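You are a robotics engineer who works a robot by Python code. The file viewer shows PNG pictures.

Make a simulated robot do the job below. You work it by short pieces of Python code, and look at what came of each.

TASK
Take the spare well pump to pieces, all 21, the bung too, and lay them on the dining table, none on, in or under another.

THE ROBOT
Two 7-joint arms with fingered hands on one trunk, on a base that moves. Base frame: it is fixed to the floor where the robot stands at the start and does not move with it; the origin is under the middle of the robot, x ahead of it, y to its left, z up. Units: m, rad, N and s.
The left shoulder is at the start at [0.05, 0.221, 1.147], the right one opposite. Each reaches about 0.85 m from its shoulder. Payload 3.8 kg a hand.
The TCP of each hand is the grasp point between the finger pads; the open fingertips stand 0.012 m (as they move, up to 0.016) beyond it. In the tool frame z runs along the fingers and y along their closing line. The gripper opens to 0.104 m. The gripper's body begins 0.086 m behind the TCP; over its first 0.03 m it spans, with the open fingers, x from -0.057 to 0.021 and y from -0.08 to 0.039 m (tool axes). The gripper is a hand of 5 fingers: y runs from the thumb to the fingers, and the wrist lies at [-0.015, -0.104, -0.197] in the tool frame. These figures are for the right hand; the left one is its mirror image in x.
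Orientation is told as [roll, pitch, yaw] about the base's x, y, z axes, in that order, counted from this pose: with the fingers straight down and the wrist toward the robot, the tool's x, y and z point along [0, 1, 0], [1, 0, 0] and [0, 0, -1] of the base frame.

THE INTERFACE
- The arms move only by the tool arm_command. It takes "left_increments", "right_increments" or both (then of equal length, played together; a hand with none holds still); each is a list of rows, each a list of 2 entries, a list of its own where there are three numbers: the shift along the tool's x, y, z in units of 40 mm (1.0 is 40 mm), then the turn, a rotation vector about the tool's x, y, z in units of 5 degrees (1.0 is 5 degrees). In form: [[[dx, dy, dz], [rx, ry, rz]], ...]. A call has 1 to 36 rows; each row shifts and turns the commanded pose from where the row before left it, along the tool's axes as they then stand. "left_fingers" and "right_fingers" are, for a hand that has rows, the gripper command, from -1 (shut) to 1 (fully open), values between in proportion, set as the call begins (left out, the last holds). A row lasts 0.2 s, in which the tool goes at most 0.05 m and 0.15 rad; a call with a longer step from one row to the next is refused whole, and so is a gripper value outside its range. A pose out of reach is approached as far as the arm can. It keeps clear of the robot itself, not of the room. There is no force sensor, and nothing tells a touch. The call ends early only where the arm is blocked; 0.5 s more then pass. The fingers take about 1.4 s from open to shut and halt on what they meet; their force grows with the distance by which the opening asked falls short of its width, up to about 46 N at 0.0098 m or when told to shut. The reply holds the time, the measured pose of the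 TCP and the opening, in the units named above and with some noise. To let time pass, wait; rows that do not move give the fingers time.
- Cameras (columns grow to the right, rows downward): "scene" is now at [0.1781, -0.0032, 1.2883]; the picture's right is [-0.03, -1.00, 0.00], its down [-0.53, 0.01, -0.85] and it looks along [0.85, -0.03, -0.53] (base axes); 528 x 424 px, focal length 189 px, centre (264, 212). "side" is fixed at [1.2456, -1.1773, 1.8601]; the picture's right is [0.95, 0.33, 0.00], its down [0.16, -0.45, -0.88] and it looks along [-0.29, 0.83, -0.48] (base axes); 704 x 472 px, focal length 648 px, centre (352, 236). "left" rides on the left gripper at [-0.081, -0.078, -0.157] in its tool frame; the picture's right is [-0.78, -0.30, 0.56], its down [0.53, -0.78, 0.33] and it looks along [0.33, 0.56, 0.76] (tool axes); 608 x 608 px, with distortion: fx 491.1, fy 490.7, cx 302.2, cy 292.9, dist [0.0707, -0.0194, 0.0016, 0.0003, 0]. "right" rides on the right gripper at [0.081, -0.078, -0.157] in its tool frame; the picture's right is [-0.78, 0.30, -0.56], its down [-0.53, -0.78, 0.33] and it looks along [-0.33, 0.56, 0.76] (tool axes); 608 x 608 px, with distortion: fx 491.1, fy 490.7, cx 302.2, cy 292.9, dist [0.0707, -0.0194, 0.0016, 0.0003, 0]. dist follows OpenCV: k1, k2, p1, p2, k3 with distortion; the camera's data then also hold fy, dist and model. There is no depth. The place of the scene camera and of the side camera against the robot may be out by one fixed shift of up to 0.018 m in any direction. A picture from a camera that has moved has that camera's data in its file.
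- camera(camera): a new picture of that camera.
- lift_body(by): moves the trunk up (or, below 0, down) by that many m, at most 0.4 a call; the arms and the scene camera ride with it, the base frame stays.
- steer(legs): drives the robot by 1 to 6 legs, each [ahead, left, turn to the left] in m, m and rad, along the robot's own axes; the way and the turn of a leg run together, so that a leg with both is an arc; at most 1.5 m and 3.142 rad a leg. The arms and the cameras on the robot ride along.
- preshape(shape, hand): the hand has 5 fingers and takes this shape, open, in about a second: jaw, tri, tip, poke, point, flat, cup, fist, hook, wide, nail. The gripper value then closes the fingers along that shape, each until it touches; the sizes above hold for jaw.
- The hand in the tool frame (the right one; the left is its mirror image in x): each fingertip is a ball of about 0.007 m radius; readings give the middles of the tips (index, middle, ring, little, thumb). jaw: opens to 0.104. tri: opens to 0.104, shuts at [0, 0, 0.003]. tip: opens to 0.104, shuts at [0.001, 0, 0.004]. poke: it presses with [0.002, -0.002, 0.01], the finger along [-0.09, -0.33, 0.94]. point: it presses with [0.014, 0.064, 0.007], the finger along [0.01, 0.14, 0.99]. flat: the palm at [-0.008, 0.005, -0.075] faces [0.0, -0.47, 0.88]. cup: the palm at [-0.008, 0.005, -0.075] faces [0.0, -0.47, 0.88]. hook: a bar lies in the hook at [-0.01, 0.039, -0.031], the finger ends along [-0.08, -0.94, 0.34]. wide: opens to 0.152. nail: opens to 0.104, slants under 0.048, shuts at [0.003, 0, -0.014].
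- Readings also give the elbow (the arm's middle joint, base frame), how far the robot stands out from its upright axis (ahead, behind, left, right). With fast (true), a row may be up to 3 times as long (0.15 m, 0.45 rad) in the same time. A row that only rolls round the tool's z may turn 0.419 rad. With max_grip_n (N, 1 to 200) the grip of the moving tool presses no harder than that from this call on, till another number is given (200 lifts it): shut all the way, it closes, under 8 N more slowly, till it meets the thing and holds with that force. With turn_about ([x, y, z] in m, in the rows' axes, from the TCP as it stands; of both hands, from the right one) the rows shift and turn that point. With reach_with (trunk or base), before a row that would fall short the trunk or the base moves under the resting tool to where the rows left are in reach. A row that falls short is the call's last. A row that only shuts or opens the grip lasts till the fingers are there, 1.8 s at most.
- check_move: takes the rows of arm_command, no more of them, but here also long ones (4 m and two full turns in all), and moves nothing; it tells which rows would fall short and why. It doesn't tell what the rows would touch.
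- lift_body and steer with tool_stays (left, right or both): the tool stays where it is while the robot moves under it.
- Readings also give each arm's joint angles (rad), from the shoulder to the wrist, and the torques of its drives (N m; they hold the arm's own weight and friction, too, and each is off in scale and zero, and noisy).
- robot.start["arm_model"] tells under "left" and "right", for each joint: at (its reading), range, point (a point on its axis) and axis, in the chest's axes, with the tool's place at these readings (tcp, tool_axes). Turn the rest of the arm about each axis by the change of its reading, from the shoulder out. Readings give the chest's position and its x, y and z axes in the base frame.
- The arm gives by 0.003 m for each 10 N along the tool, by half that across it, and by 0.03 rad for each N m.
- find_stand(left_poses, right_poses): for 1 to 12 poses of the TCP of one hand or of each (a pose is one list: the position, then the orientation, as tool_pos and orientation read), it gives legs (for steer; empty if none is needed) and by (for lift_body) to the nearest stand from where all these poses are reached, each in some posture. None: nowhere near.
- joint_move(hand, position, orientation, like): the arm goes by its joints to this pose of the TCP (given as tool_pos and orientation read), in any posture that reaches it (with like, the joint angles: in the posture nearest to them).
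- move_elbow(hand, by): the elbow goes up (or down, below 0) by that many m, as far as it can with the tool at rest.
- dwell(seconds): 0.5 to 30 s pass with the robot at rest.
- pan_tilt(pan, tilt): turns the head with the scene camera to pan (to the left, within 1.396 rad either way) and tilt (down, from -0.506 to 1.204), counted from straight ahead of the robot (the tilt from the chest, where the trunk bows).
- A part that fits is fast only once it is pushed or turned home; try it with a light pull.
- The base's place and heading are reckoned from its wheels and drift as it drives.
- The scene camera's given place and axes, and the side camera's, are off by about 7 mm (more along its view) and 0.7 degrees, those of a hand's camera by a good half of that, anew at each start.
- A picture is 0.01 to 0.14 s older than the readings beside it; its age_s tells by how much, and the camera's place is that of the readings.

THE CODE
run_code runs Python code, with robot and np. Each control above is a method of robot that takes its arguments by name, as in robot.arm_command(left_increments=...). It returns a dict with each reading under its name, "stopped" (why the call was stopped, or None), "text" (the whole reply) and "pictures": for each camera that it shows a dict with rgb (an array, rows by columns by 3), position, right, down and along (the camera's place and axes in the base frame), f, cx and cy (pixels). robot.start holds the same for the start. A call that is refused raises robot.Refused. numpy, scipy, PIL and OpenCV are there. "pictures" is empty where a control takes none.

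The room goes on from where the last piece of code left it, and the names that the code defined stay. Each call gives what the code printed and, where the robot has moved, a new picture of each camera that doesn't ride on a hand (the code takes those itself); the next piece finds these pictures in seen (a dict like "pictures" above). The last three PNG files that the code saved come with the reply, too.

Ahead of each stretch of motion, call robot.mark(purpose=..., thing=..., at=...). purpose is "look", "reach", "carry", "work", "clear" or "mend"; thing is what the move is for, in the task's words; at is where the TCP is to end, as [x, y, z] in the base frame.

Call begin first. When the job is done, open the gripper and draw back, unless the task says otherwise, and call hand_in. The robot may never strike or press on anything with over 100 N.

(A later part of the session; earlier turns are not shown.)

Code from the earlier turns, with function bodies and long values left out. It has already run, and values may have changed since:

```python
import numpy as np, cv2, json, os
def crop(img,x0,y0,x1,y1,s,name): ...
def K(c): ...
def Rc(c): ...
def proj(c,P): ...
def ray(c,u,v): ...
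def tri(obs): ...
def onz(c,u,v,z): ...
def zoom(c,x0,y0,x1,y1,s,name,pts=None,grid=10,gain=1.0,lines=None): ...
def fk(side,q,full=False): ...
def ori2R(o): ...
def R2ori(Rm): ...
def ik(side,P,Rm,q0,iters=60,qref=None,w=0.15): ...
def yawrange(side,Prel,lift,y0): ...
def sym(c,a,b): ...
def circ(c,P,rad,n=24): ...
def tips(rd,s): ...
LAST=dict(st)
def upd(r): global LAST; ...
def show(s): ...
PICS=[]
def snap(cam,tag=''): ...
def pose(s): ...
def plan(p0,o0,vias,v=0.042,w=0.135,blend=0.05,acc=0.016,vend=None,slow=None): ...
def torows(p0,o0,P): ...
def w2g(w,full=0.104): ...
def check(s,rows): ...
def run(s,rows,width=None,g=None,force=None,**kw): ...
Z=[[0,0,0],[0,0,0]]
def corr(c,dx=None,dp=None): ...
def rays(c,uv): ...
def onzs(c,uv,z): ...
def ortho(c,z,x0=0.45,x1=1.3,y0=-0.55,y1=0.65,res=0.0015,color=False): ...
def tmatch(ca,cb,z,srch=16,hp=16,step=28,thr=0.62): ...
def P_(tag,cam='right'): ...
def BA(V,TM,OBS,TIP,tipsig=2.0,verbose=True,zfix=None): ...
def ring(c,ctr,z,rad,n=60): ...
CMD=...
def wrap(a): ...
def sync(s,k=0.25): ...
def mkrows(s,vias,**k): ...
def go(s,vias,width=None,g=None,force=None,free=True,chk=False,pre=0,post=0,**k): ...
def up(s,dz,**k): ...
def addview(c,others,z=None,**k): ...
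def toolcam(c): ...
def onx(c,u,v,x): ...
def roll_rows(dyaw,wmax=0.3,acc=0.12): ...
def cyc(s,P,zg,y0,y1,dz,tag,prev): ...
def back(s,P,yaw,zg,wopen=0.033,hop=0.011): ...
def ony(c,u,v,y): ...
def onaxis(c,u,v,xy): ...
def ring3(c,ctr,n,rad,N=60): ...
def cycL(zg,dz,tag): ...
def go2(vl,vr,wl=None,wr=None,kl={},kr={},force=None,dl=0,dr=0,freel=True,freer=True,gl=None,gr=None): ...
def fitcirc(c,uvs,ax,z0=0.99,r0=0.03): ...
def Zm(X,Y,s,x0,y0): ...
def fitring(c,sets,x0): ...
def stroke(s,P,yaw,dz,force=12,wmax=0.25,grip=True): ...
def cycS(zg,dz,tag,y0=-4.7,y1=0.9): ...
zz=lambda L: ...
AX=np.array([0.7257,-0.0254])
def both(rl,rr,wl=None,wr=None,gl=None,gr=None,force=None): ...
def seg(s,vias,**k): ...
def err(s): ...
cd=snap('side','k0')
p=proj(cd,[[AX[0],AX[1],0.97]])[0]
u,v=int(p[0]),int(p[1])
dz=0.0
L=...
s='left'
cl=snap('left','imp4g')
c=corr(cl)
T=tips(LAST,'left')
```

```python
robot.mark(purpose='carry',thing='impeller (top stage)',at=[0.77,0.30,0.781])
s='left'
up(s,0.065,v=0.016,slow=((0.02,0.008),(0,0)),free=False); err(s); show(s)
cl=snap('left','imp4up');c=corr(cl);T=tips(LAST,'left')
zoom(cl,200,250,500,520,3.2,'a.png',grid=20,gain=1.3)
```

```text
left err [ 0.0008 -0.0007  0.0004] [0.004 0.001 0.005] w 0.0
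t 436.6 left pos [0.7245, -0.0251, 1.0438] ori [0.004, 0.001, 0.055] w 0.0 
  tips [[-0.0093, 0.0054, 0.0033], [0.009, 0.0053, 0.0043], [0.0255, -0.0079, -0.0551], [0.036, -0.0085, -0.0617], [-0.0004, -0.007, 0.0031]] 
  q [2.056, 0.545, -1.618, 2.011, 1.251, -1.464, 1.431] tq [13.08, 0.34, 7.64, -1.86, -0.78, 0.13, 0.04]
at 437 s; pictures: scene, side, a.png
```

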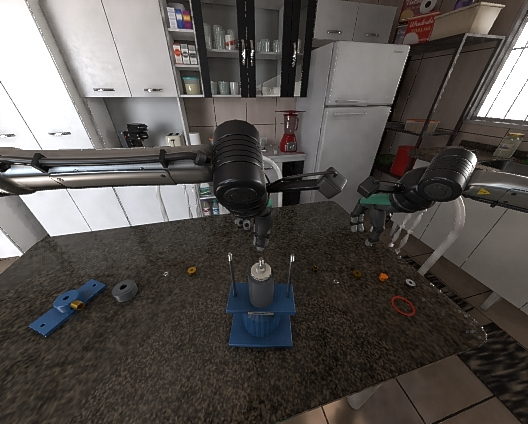

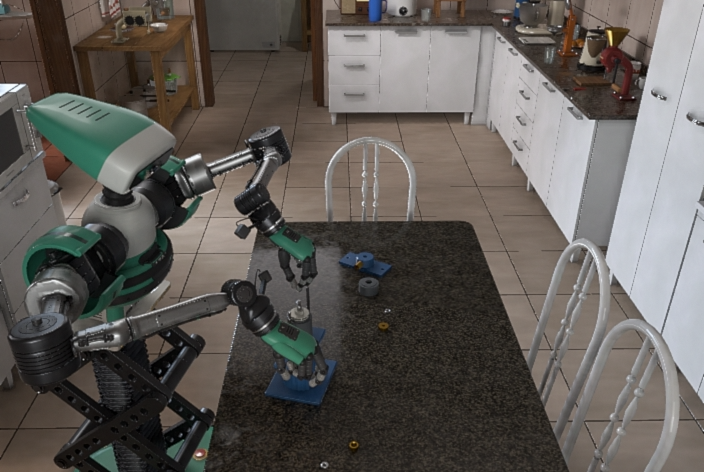

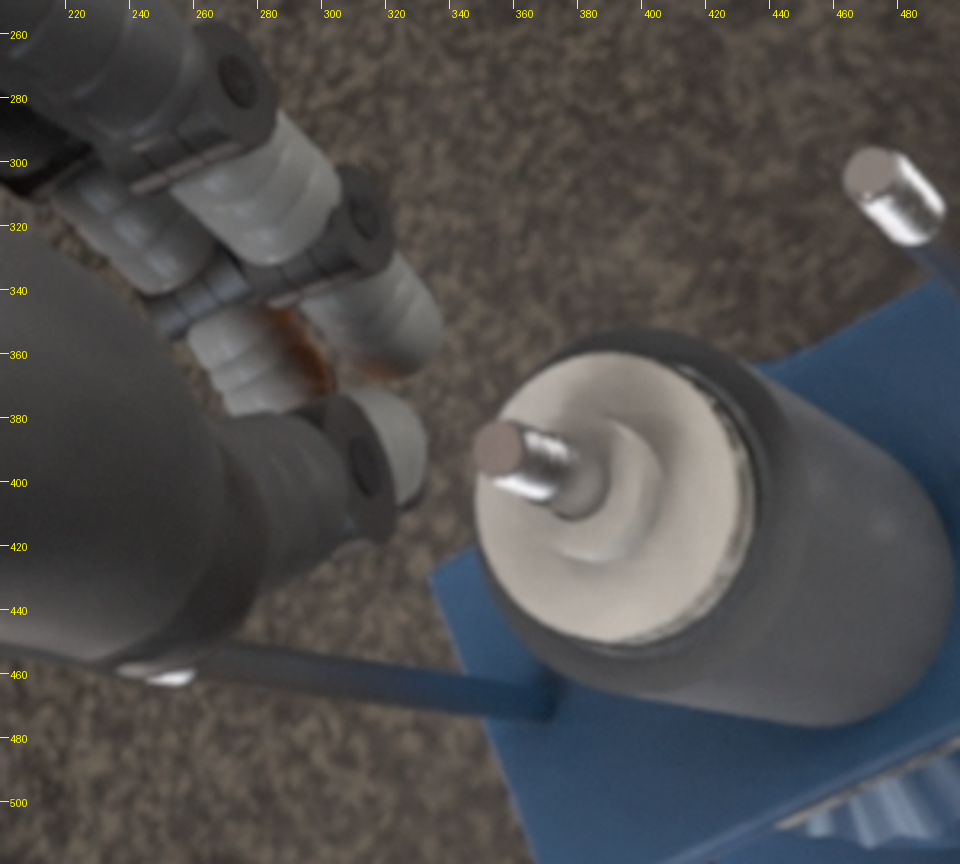

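```python
for c_ in PICS:
    rd=c_['rd']
    for s in('left','right'):
        if rd.get(s+'_shape')=='tri' and c_['cam']==s:
            T=np.array(rd[s+'_fingertips']);print(s,c_['tag'],rd[s+'_gripper_width'],T[0],T[1],T[4])
c=corr(cl)
L=[ring(c,AX,0.975,0.011),ring(c,AX,0.9655,0.0226),ring(c,AX,0.958,0.0226),ring(c,AX,1.0005,0.005),ring(c,AX,0.9545,0.030),ring(c,AX,0.9575,0.024)]
zoom(cl,335,340,465,470,7,'a.png',grid=20,gain=1.5)
zoom(cl,335,340,465,470,7,'b.png',grid=20,gain=1.5,lines=L)
```

```text
right tri open 0.102 [0.009  0.0573 0.0038] [-0.0092  0.0596  0.0048] [ 0.0001 -0.0588  0.0017]
right in1 0.0544 [0.0085 0.0335 0.0041] [-0.0084  0.0343  0.0032] [ 0.0007 -0.0353  0.0039]
right in2 0.0485 [0.007  0.0314 0.0035] [-0.0091  0.0309  0.004 ] [ 0.0001 -0.0311  0.0031]
right bung pre 0.0397 [0.0081 0.0267 0.0034] [-0.0093  0.0272  0.0031] [-0.0006 -0.0272  0.0036]
right bung grip 0.0144 [0.009  0.0128 0.0048] [-0.0071  0.0134  0.0037] [-0.0002 -0.0154  0.0028]
right bung pull 0.0114 [0.009  0.0128 0.0048] [-0.0083  0.0125  0.0042] [ 0.0001 -0.0134  0.0021]
right bung up 0.0137 [0.0094 0.014  0.0044] [-0.0082  0.0118  0.0041] [ 0.0009 -0.0152  0.0025]
right bung table 0.0137 [0.009  0.0134 0.0043] [-0.0084  0.0121  0.0036] [-0.0011 -0.0166  0.0032]
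right bung down 0.0152 [0.0077 0.0136 0.0034] [-0.0084  0.0121  0.0036] [-0.0006 -0.0144  0.0031]
right bung left 0.0448 [0.0094 0.0294 0.0039] [-0.0073  0.0301  0.0044] [-0.0001 -0.0297  0.0034]
right nR0 0.0394 [0.0097 0.0264 0.0036] [-0.0079  0.0269  0.004 ] [-0.0001 -0.0289  0.0029]
right nR grip 0.0184 [0.0085 0.0137 0.0044] [-0.0091  0.0132  0.0047] [ 0.     -0.0205  0.0024]
right nR t1 0.0164 [0.0087 0.0155 0.0034] [-0.0089  0.0126  0.0038] [ 0.0017 -0.0202  0.0037]
right nR t2 0.0158 [0.0073 0.0164 0.004 ] [-0.009   0.014   0.0042] [ 0.0002 -0.0186  0.0029]
right nR g2 0.0326 [0.0078 0.0238 0.004 ] [-0.0087  0.0243  0.0037] [ 0.0006 -0.0242  0.0033]
right nR t3 0.0166 [0.0089 0.0148 0.0049] [-0.0103  0.0153  0.0034] [-0.0003 -0.0175  0.0025]
right nR t4 0.017 [0.0096 0.0157 0.0043] [-0.0105  0.0159  0.004 ] [-0.0002 -0.0181  0.0035]
right nR t5 0.0182 [0.0091 0.0166 0.004 ] [-0.0091  0.0156  0.005 ] [-0.0006 -0.0179  0.0037]
right nR t6 0.0188 [0.0091 0.0152 0.0037] [-0.0085  0.0169  0.0032] [-0.0007 -0.017   0.003 ]
right nR t7 0.0167 [0.0083 0.0158 0.0041] [-0.0092  0.0152  0.0039] [ 0.0009 -0.0178  0.0029]
right nR t8 0.0158 [0.01   0.0146 0.0043] [-0.0093  0.016   0.0037] [ 0.0007 -0.0188  0.0024]
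right nR t9 0.0182 [0.0092 0.0135 0.0035] [-0.0096  0.0166  0.0041] [ 0.0002 -0.0181  0.0033]
right nR up 0.0198 [0.0086 0.0154 0.0031] [-0.0096  0.0166  0.0041] [-0.0018 -0.019   0.0035]
right nR down 0.0193 [0.0088 0.0139 0.0032] [-0.0096  0.0166  0.0041] [-0.0012 -0.0186  0.0031]
right nR left 0.0442 [0.0093 0.0286 0.0042] [-0.0093  0.0294  0.0039] [ 0.     -0.0293  0.0027]
left l1 0.1021 [-0.0087  0.058   0.0027] [0.0086 0.0584 0.0037] [-0.0003 -0.0587  0.0019]
left l2 0.0383 [-0.0098  0.0269  0.0041] [0.0087 0.026  0.0037] [ 0.0002 -0.0279  0.0025]
left l3 0.0386 [-0.0098  0.0269  0.0041] [0.0087 0.026  0.0037] [ 0.0002 -0.0279  0.0025]
left nL0 0.0361 [-0.009   0.0248  0.0047] [0.0096 0.0251 0.0036] [ 0.0002 -0.026   0.003 ]
left nL1 0.016 [-0.0081  0.0149  0.0032] [0.0093 0.0146 0.0044] [-0.0003 -0.016   0.0029]
left nL2 0.0158 [-0.0088  0.0135  0.0037] [0.0084 0.0151 0.0036] [-0.001  -0.0172  0.0024]
left nL3 0.0185 [-0.0094  0.016   0.0052] [0.0085 0.0147 0.0027] [ 0.     -0.0193  0.0026]
left nL4 0.0192 [-0.0089  0.0132  0.0037] [0.0089 0.0148 0.0037] [ 0.0002 -0.0173  0.0033]
left nL5 0.0184 [-0.0089  0.0157  0.004 ] [0.0087 0.0154 0.0034] [ 0.0007 -0.0193  0.0028]
left nL6 0.0203 [-0.0091  0.0171  0.0038] [0.0086 0.016  0.003 ] [-0.0008 -0.0164  0.0033]
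left nL7 0.0204 [-0.0091  0.0171  0.0038] [0.0086 0.016  0.003 ] [-0.0002 -0.018   0.0036]
left nL8 0.0215 [-0.008   0.0183  0.0032] [0.0089 0.0175 0.0042] [ 0.     -0.0177  0.0033]
left nL9 0.0427 [-0.0077  0.0289  0.0038] [0.0089 0.0288 0.0044] [ 0.0006 -0.0294  0.0027]
left head pre 0.0748 [-0.0091  0.0442  0.0038] [0.0092 0.0444 0.0035] [ 0.0001 -0.0448  0.0032]
left head1 0.0425 [-0.0076  0.0295  0.0045] [0.0093 0.0296 0.0032] [-0.0003 -0.03    0.0035]
left head2 0.0425 [-0.0076  0.0295  0.0045] [0.0102 0.0296 0.0043] [-0.0003 -0.03    0.0035]
left head3 0.0417 [-0.0076  0.0295  0.0045] [0.0095 0.0294 0.0041] [-0.0003 -0.03    0.0035]
right stack0 0.0809 [0.0091 0.0468 0.004 ] [-0.0096  0.0467  0.0051] [ 0.0002 -0.0481  0.0027]
right gk0 0.0754 [0.0094 0.0442 0.0036] [-0.0087  0.0439  0.0039] [ 0.     -0.0448  0.0028]
right gk1 0.0529 [0.0092 0.0324 0.0042] [-0.0097  0.0315  0.0037] [-0.0002 -0.0374  0.0028]
right gk2 0.0415 [0.0092 0.0249 0.0039] [-0.0091  0.0259  0.0034] [-0.0001 -0.0297  0.003 ]
right gk3 0.0415 [0.0092 0.0249 0.0039] [-0.0091  0.0259  0.0034] [-0.0001 -0.0297  0.003 ]
right gk4 0.0952 [0.0092 0.0567 0.0041] [-0.0085  0.057   0.004 ] [ 0.0004 -0.0563  0.0016]
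right gk5 0.054 [0.0087 0.0303 0.0052] [-0.009   0.0316  0.0039] [-0.0007 -0.0378  0.0027]
right gk6 0.0891 [0.0088 0.0516 0.0046] [-0.0084  0.0512  0.0037] [-0.0004 -0.0516  0.0032]
right gk7 0.0796 [0.0089 0.0458 0.0044] [-0.0086  0.0457  0.0036] [-0.0005 -0.0476  0.0026]
right gk8 0.0472 [0.0092 0.0288 0.0034] [-0.0087  0.0288  0.0043] [ 0.0001 -0.0336  0.0037]
right gk9 0.0453 [0.0077 0.0277 0.0046] [-0.0092  0.0272  0.0039] [ 0.0005 -0.0353  0.0037]
right gk10 0.044 [0.0077 0.0277 0.0046] [-0.0086  0.0261  0.0041] [ 0.0002 -0.0337  0.0029]
right gk11 0.082 [0.009  0.0462 0.0042] [-0.0094  0.0469  0.0046] [ 0.0002 -0.0474  0.0026]
right sn0 0.0821 [0.0088 0.0474 0.0043] [-0.0094  0.0469  0.0046] [ 0.0002 -0.0474  0.0026]
right sn1 0.0217 [0.0091 0.0158 0.0041] [-0.009   0.0158  0.0039] [ 0.0008 -0.0186  0.0015]
right sn2 0.0182 [0.0091 0.0158 0.0041] [-0.0095  0.0137  0.0035] [ 0.0004 -0.0183  0.0026]
right sn3 0.0193 [0.0091 0.0158 0.0041] [-0.0085  0.0142  0.0038] [ 0.0002 -0.0189  0.002 ]
right sn4 0.0154 [0.0097 0.0152 0.0032] [-0.009   0.0158  0.0038] [-0.0011 -0.0175  0.0033]
right sn5 0.0156 [0.0092 0.014  0.0035] [-0.01    0.0158  0.0038] [-0.0017 -0.0168  0.0031]
right sn6 0.0183 [0.0092 0.0171 0.0039] [-0.0094  0.016   0.0036] [-0.0008 -0.0183  0.0036]
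right sn7 0.0166 [0.0083 0.0156 0.0042] [-0.0092  0.0151  0.0038] [ 0.0001 -0.018   0.0027]
right sn8 0.0183 [0.0099 0.0141 0.0036] [-0.0093  0.016   0.0026] [-0.0002 -0.0175  0.0026]
right top0 0.0172 [0.0086 0.0143 0.0054] [-0.0085  0.0161  0.0042] [-0.0003 -0.0184  0.003 ]
right sn9 0.0203 [0.0086 0.0137 0.0045] [-0.0083  0.0158  0.0037] [-0.0003 -0.0184  0.003 ]
right sn10 0.0448 [0.0089 0.0282 0.0039] [-0.0087  0.0291  0.0028] [-0.0002 -0.0303  0.003 ]
left b4 pre 0.0799 [-0.009   0.046   0.0038] [0.0095 0.0452 0.0044] [-0.0001 -0.0459  0.0025]
left b4 1 0.0521 [-0.0092  0.0324  0.0039] [0.0084 0.0314 0.0041] [-0.0008 -0.0374  0.0031]
left b4 2 0.0519 [-0.0092  0.0324  0.0039] [0.0084 0.0314 0.0041] [-0.0006 -0.0361  0.0033]
right st4 0.0409 [0.0089 0.0268 0.0043] [-0.0088  0.0274  0.0038] [-0.0001 -0.0281  0.003 ]
right s4 0 0.0345 [0.0093 0.0238 0.0041] [-0.0095  0.0243  0.0031] [ 0.0007 -0.0249  0.0031]
right s4 1 0.0102 [0.009  0.0096 0.0038] [-0.0089  0.0114  0.0039] [ 0.0007 -0.0169  0.0032]
left i4 0 0.0364 [-0.0092  0.0256  0.0047] [0.0095 0.0258 0.0041] [ 0.0002 -0.0269  0.0028]
right s4 2 0.0089 [0.009  0.0096 0.0038] [-0.0089  0.0114  0.0039] [ 0.0004 -0.0165  0.004 ]
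left i4 1 0.0364 [-0.0092  0.0256  0.0047] [0.0095 0.0258 0.0041] [ 0.0002 -0.0269  0.0028]
left i4 2 0.0241 [-0.0094  0.019   0.0036] [0.009  0.0217 0.0042] [-0.0002 -0.0222  0.0032]
left i4 3 0.0228 [-0.0094  0.019   0.0036] [0.0094 0.0221 0.0049] [ 0.     -0.0196  0.0035]
left k0 0.0228 [-0.0094  0.019   0.0036] [0.0094 0.0221 0.0049] [ 0.     -0.0196  0.0035]
right k0 0.0404 [0.0092 0.0269 0.004 ] [-0.0094  0.0266  0.0041] [-0.0003 -0.0279  0.0012]
left imp4re 0.0312 [-0.0092  0.0236  0.0035] [0.0087 0.0228 0.0035] [ 0.0002 -0.0225  0.0033]
left imp4g 0.0146 [-0.0089  0.013   0.0055] [0.0068 0.0143 0.0046] [ 0.0001 -0.0155  0.0028]
left imp4up 0.0 [-0.0093  0.0054  0.0033] [0.009  0.0053 0.0043] [-0.0004 -0.007   0.0031]
at 437 s; pictures: a.png, b.png
```

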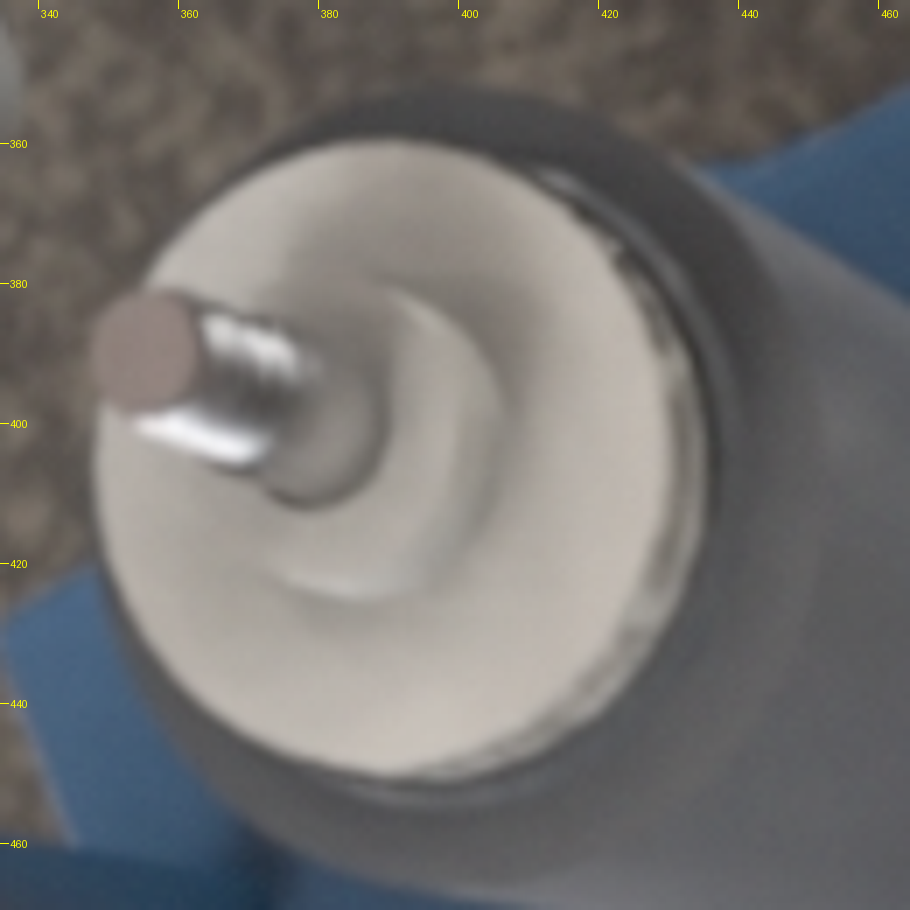

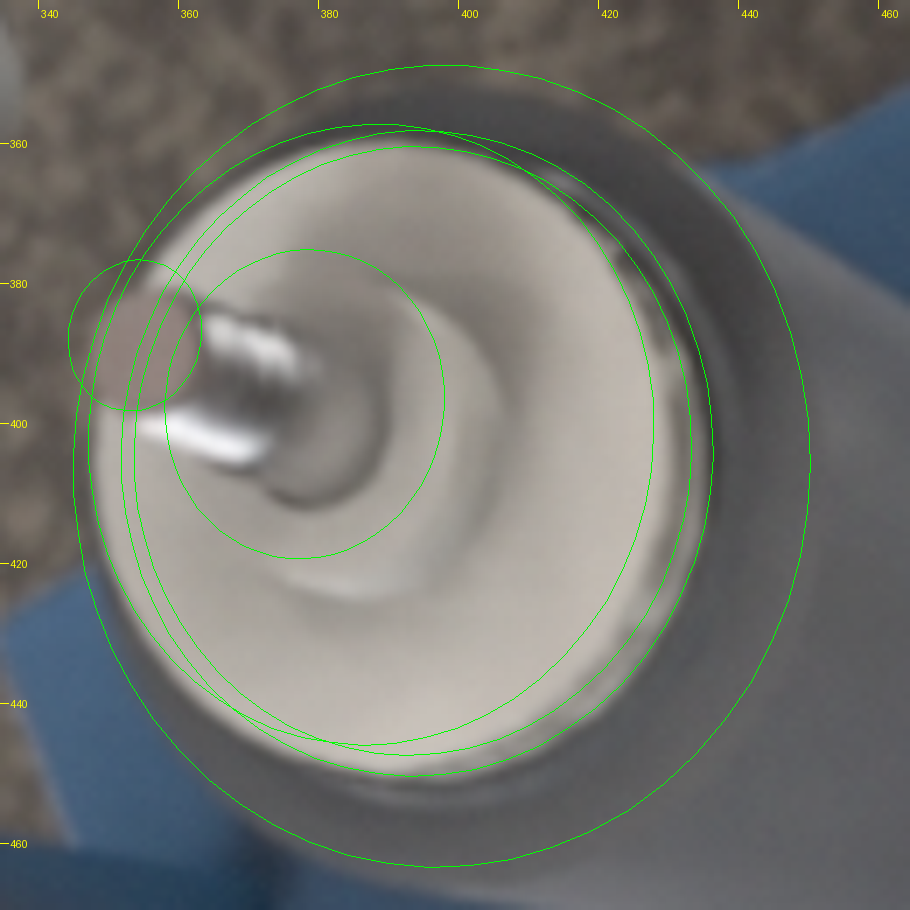

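```python
c0=P_('imp4re','left');c=corr(c0)
L=[ring(c,AX,0.9737,0.011),ring(c,AX,0.9655,0.0226),ring(c,AX,0.958,0.0226),ring(c,AX,0.9545,0.030),ring(c,AX,0.9575,0.024),ring(c,AX,0.9545,0.024),ring(c,AX,0.9245,0.030)]
zoom(c0,310,300,440,460,6,'a.png',grid=20,gain=2.0)
zoom(c0,310,300,440,460,6,'b.png',grid=20,gain=2.0,lines=L)
c0=P_('k0','left');c=corr(c0)
L=[ring(c,AX,0.9545,0.030),ring(c,AX,0.9575,0.024),ring(c,AX,0.9545,0.024),ring(c,AX,0.9245,0.030)]
zoom(c0,310,310,450,490,5.3,'c.png',grid=20,gain=2.0,lines=L)
```

```text
at 437 s; pictures: a.png, b.png, c.png
```

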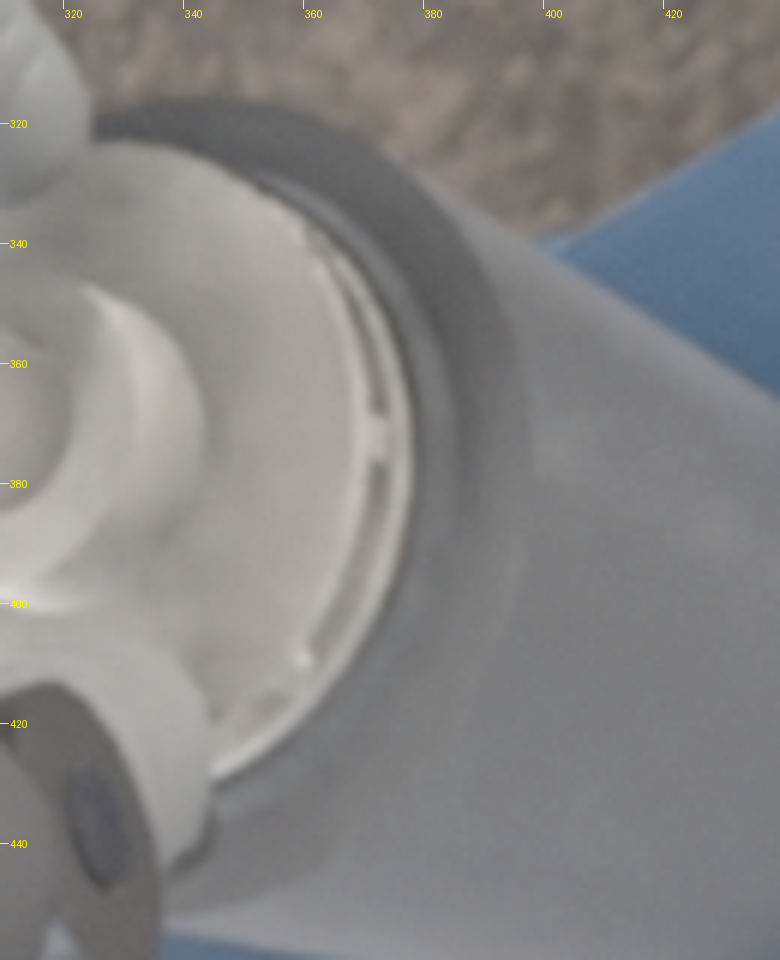

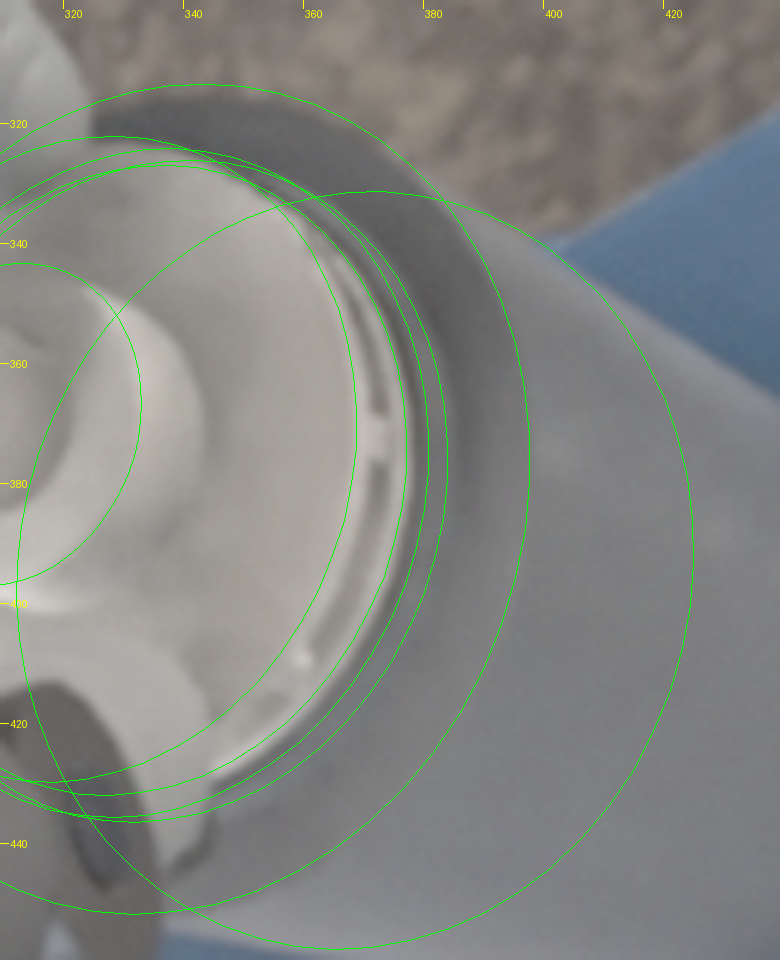

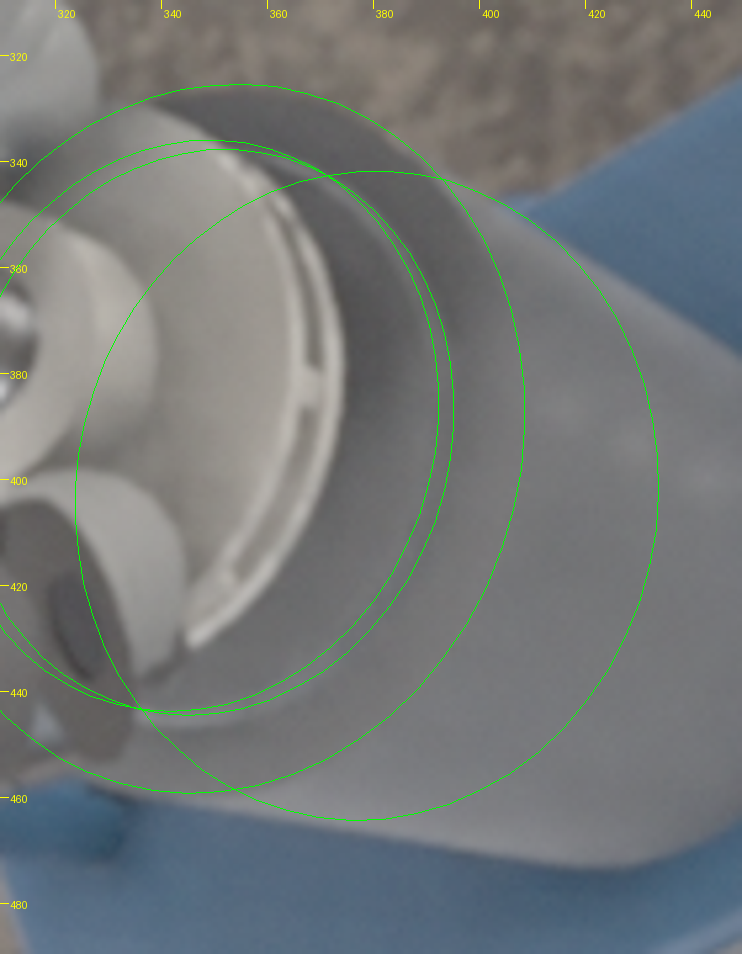

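```python
robot.mark(purpose='mend',thing='impeller (top stage)',at=[0.7241,-0.0254,0.9667])
s='left';sync(s,0.5)
go(s,[([0.7239,-0.0252,0.9667],[0,-0.015,0.05])],width=0.052,force=30,pre=1,v=0.02,slow=((0.012,0.006),(0.012,0.006)),free=False); err(s); show(s)
def ov(c0,s,dz=0,name='b.png',box=(240,270,420,470),sc=4.8,ax=None):
    c=corr(c0);T=tips(c0['rd'],s);ax=AX if ax is None else ax
    L=[ring(c,ax,0.9737+dz,0.011),ring(c,ax,0.9655+dz,0.0226),ring(c,ax,0.958+dz,0.0226),ring(c,ax,0.9545+dz,0.030),ring(c,ax,1.0005,0.005)]
    for i in (0,1,4): L.append(circ(c,T[i],0.007))
    zoom(c0,*box,sc,name,grid=20,gain=1.5,lines=L);print(T[[0,1,4]])
cl=snap('left','imp4rim');ov(cl,'left');zoom(cl,240,270,420,470,4.8,'a.png',grid=20,gain=1.5)
```

```text
left err [ 0.0003 -0.0011  0.0003] [-0.001  0.003 -0.001] w 0.0511
t 439.8 left pos [0.7242, -0.0263, 0.967] ori [-0.001, -0.012, 0.049] w 0.0511 
  tips [[-0.0088, 0.0333, 0.0042], [0.0093, 0.033, 0.0042], [0.0248, -0.0066, -0.056], [0.0359, -0.0075, -0.0625], [0.0001, -0.0334, 0.0025]] 
  q [1.913, 0.545, -1.73, 2.063, 1.038, -1.384, 1.536] tq [14.05, 0.03, 8.15, -0.85, -0.68, 0.01, 0.09]
[[ 0.7579 -0.0335  0.9632]
 [ 0.7568 -0.0154  0.9632]
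 [ 0.6909 -0.0278  0.9641]]
at 440 s; pictures: scene, side, b.png, a.png
```

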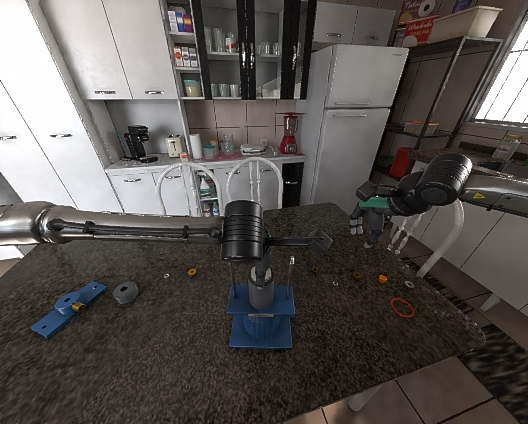

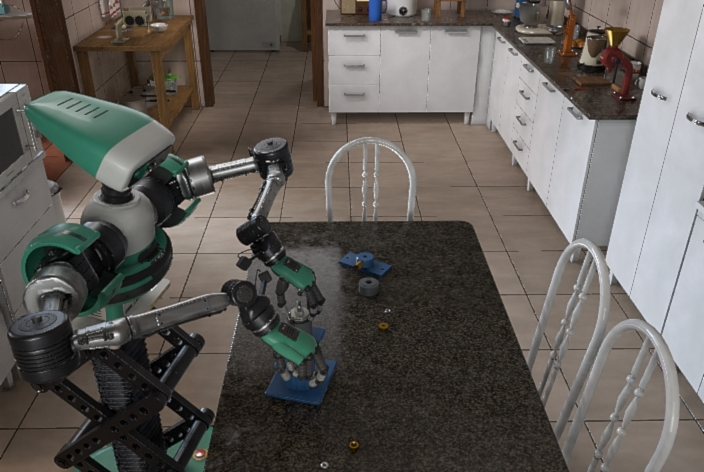

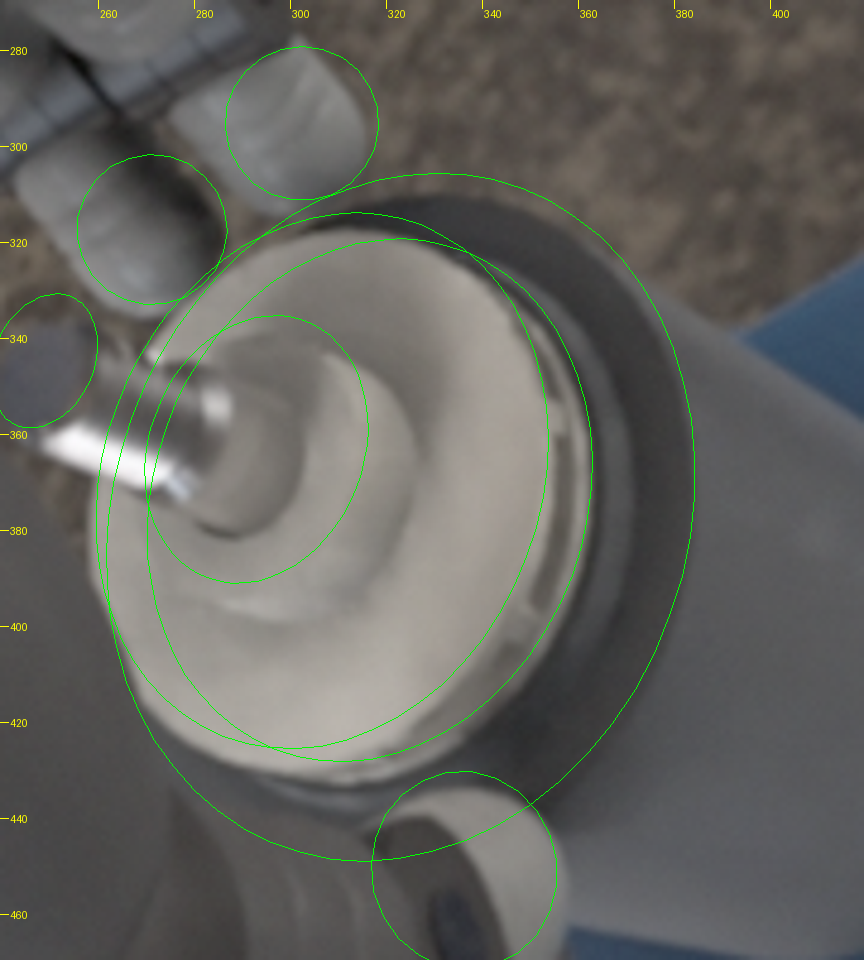

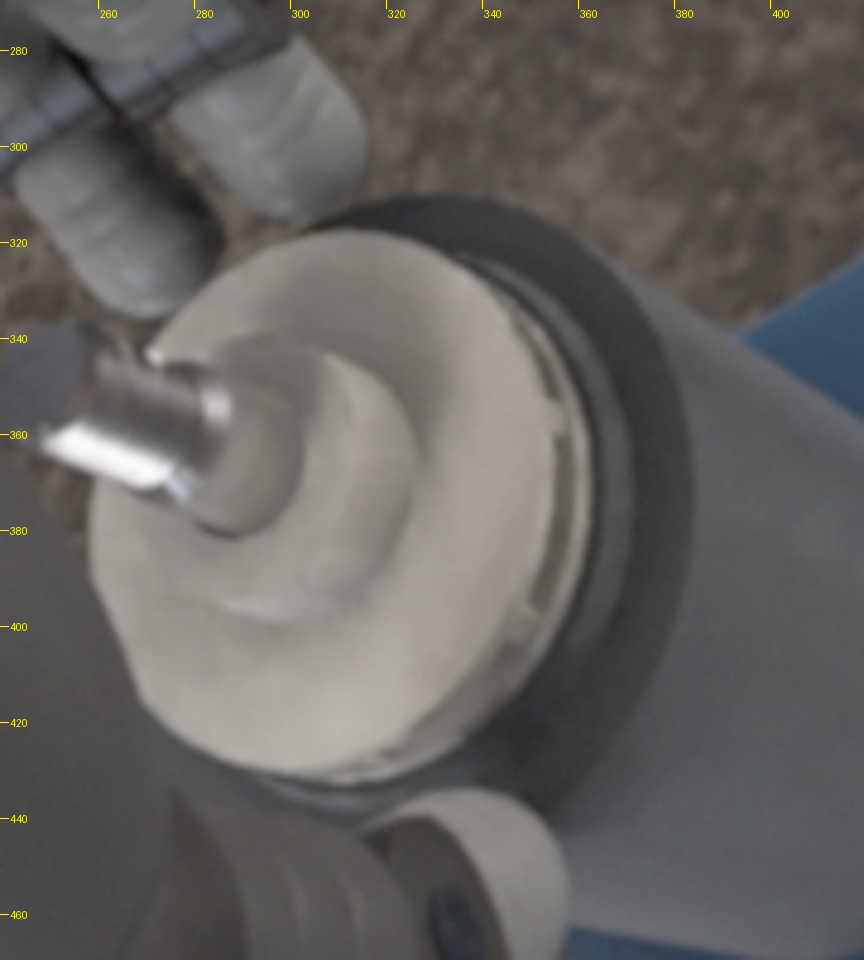

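```python
s='left'
upd(robot.arm_command(left_increments=[Z]*5,left_fingers=-1,max_grip_n=8)); err(s); show(s)
cl=snap('left','imp4rim2');ov(cl,'left',name='a.png')
if 0.037<LAST['left_gripper_width']<0.047:
    robot.mark(purpose='carry',thing='impeller (top stage)',at=[0.77,0.30,0.771])
    up(s,0.012,v=0.006,free=False); err(s); show(s)
    cl=snap('left','imp4rim3');ov(cl,'left',dz=0.012,name='b.png')
```

```text
left err [ 0.0006 -0.0012  0.0006] [ 0.001  0.003 -0.001] w 0.0376
t 441.5 left pos [0.7245, -0.0264, 0.9673] ori [0.001, -0.012, 0.049] w 0.0376 
  tips [[-0.0078, 0.025, 0.0036], [0.0084, 0.0265, 0.0034], [0.0247, -0.0063, -0.0616], [0.0363, -0.0078, -0.0682], [0.0004, -0.0271, 0.003]] 
  q [1.915, 0.545, -1.73, 2.063, 1.038, -1.384, 1.536] tq [13.29, -0.64, 7.98, -0.79, -0.57, -0.12, 0.05]
[[ 0.7499 -0.033   0.964 ]
 [ 0.7506 -0.0167  0.9642]
 [ 0.6975 -0.0273  0.964 ]]
left err [ 0.0004 -0.0004 -0.0003] [-0.001  0.003 -0.001] w 0.0373
t 442.8 left pos [0.7243, -0.0256, 0.9784] ori [-0.001, -0.012, 0.049] w 0.0373 
  tips [[-0.0078, 0.025, 0.0036], [0.0094, 0.0259, 0.0057], [0.0263, -0.0044, -0.0648], [0.037, -0.0042, -0.0705], [0.0004, -0.0271, 0.003]] 
  q [1.929, 0.548, -1.709, 2.061, 1.066, -1.396, 1.518] tq [14.02, 0.13, 8.08, -0.8, -0.63, -0.1, 0.03]
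[[ 0.7497 -0.0322  0.9751]
 [ 0.7498 -0.0149  0.973 ]
 [ 0.6973 -0.0265  0.9751]]
at 443 s; pictures: scene, side, a.png, b.png
```

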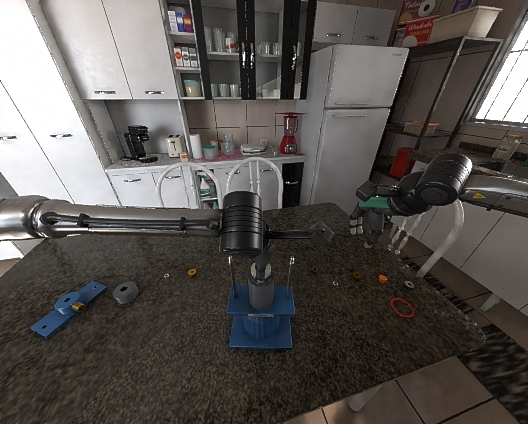

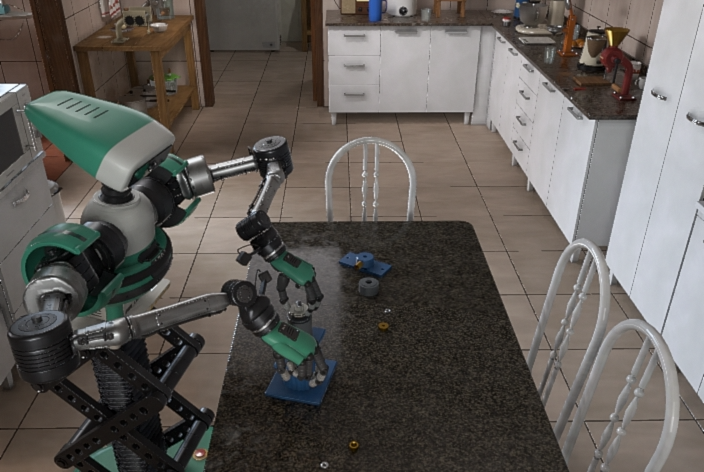

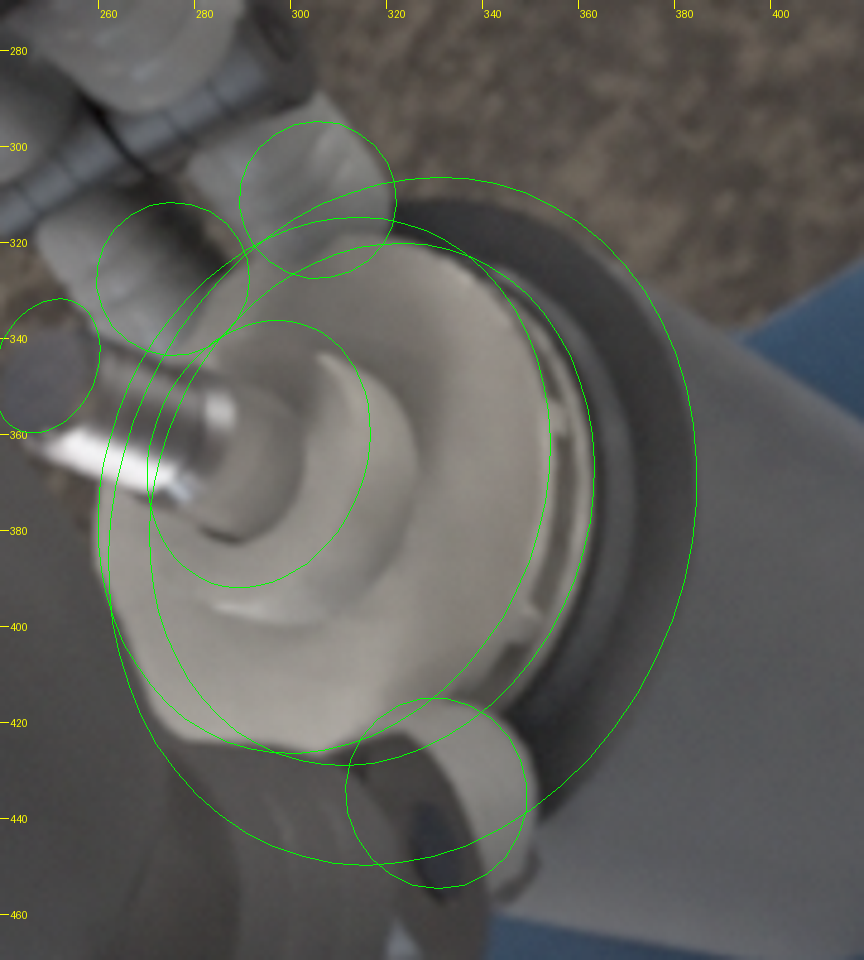

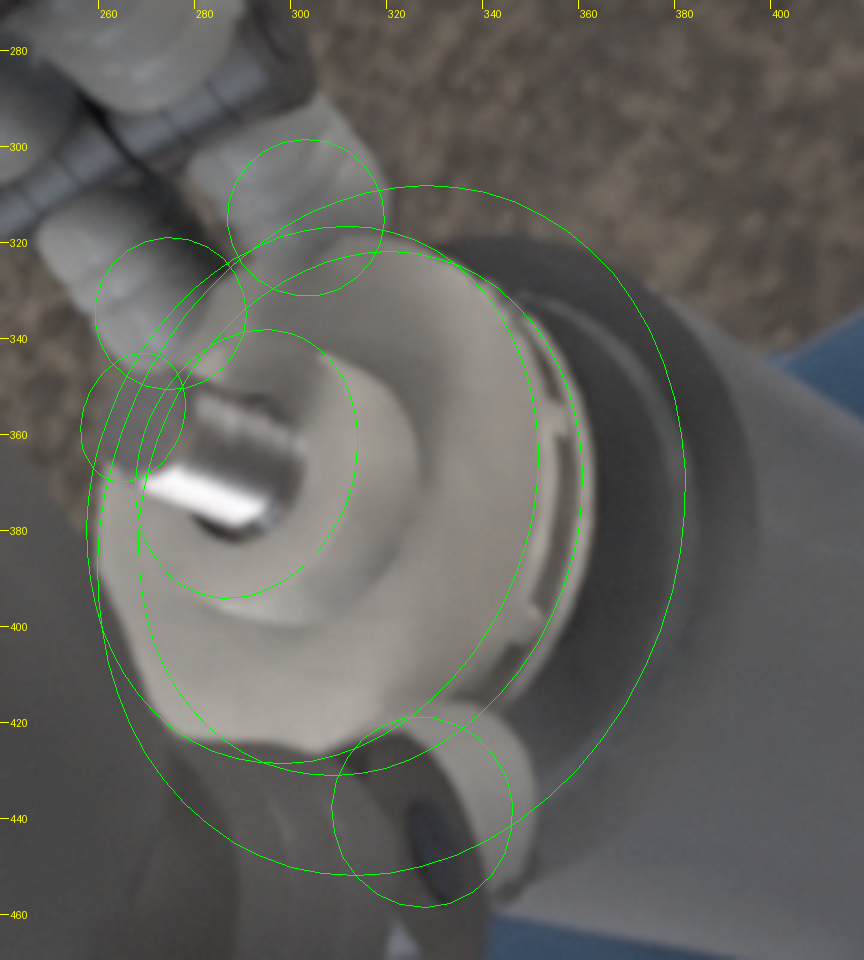

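```python
robot.mark(purpose='carry',thing='impeller (top stage); the right hand reaches for the third bowl',at=[0.77,0.30,0.7715])
pl=CMD['left'][0].copy()
vl=[([pl[0],pl[1],1.07],None),([0.77,0.30,1.0],[0,-0.015,0.2]),([0.77,0.30,0.775],[0,-0.015,0.2])]
oR=[0,0,0.45]
vr=[([0.79,-0.19,1.075],[0,0,0.25]),([0.7252,-0.0257,1.075],oR),([0.7252,-0.0257,0.949],oR)]
kl=dict(blend=[0.035,0.1],slow=((0.03,0.012),(0.012,0.008)))
kr=dict(blend=[0.05,0.04],slow=((0,0),(0.05,0.014)))
Pl=plan(*CMD['left'],vl,**kl);Pr=plan(*CMD['right'],vr,**kr);print(len(Pl),len(Pr))
dr=9
for i in range(max(len(Pl),len(Pr)+dr)):
    a=Pl[min(i,len(Pl)-1)][0];b=Pr[int(np.clip(i-dr,0,len(Pr)-1))][0];print(i,a,b)
```

```text
20 14
0 [ 0.7239 -0.0252  0.9873] [ 0.8265 -0.263   1.0066]
1 [ 0.7239 -0.0252  0.9989] [ 0.8265 -0.263   1.0066]
2 [ 0.7239 -0.0252  1.0108] [ 0.8265 -0.263   1.0066]
3 [ 0.7239 -0.0252  1.0323] [ 0.8265 -0.263   1.0066]
4 [ 0.7259 -0.0111  1.0626] [ 0.8265 -0.263   1.0066]
5 [0.7315 0.0285 1.0584] [ 0.8265 -0.263   1.0066]
6 [0.7371 0.0679 1.05  ] [ 0.8265 -0.263   1.0066]
7 [0.7427 0.1072 1.0415] [ 0.8265 -0.263   1.0066]
8 [0.7483 0.1466 1.033 ] [ 0.8265 -0.263   1.0066]
9 [0.7538 0.186  1.0245] [ 0.8265 -0.263   1.0066]
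10 [0.7594 0.225  1.0148] [ 0.8175 -0.2451  1.0234]
11 [0.7644 0.2603 0.9958] [ 0.8038 -0.2175  1.0489]
12 [0.768  0.286  0.9648] [ 0.7883 -0.1839  1.0685]
13 [0.7697 0.2981 0.9263] [ 0.7725 -0.1458  1.075 ]
14 [0.77   0.3    0.8857] [ 0.7571 -0.1067  1.075 ]
15 [0.77   0.3    0.8451] [ 0.7417 -0.0676  1.075 ]
16 [0.77   0.3    0.8102] [ 0.7278 -0.0323  1.0621]
17 [0.77   0.3    0.7902] [ 0.7252 -0.0257  1.0246]
18 [0.77   0.3    0.7817] [ 0.7252 -0.0257  1.0008]
19 [0.77  0.3   0.775] [ 0.7252 -0.0257  0.9867]
20 [0.77  0.3   0.775] [ 0.7252 -0.0257  0.9727]
21 [0.77  0.3   0.775] [ 0.7252 -0.0257  0.9587]
22 [0.77  0.3   0.775] [ 0.7252 -0.0257  0.949 ]
at 443 s; pictures: none, as the robot has not moved
```

```python
vl[0]=([pl[0],pl[1],1.075],None);vl[-1]=([0.77,0.30,0.7722],[0,-0.015,0.2])
kl=dict(blend=[0.03,0.1],slow=((0.04,0.012),(0.014,0.006)))
go2(vl,vr,wr=0.078,kl=kl,kr=kr,dr=11);err('left');err('right');show('left');show('right')
cl=snap('left','imp4 table');cr=snap('right','b3 pre')
zoom(cl,150,200,500,550,2.6,'a.png',grid=50,gain=1.4)
c=corr(cr);T=tips(LAST,'right');print(T[[0,1,4]])
L=[ring(c,AX,0.9545,0.030),ring(c,AX,0.9575,0.0245),ring(c,AX,1.0005,0.005)]+[circ(c,T[i],0.007) for i in(0,1,4)]
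zoom(cr,150,200,500,550,2.6,'b.png',grid=50,gain=1.4,lines=L)
```

```text
left err [ 0.0003 -0.0009  0.0005] [-0.003   0.0023 -0.0038] w 0.0379
right err [-0.0004 -0.0004 -0.0001] [-0.0023  0.0015  0.    ] w 0.0743
t 448.6 left pos [0.7704, 0.2988, 0.7728] ori [-0.004, -0.012, 0.195] w 0.0379 
  tips [[-0.008, 0.025, 0.0039], [0.0091, 0.0261, 0.0043], [0.0246, -0.0053, -0.0657], [0.037, -0.0042, -0.0705], [0.0004, -0.0271, 0.003]] 
  q [1.55, 1.145, -1.904, 1.726, 0.752, -0.693, 1.14] tq [12.03, 1.15, 7.42, 0.72, -0.24, 0.11, 0.05]
t 448.6 right pos [0.7246, -0.0262, 0.9489] ori [-0.003, 0.002, 0.45] w 0.0743 
  tips [[0.0094, 0.0463, 0.0039], [-0.0089, 0.0464, 0.0042], [-0.0248, -0.0066, -0.0553], [-0.0372, -0.0084, -0.0617], [0.0, -0.0473, 0.0035]] 
  q [1.991, 0.586, -1.855, 2.061, -2.058, 1.115, -1.829] tq [13.37, 0.32, 8.13, -0.77, -0.64, -0.17, 0.06]
[[ 0.7622  0.0024  0.9449]
 [ 0.7702 -0.014   0.9446]
 [ 0.682  -0.0468  0.9455]]
at 449 s; pictures: scene, side, a.png, b.png
```

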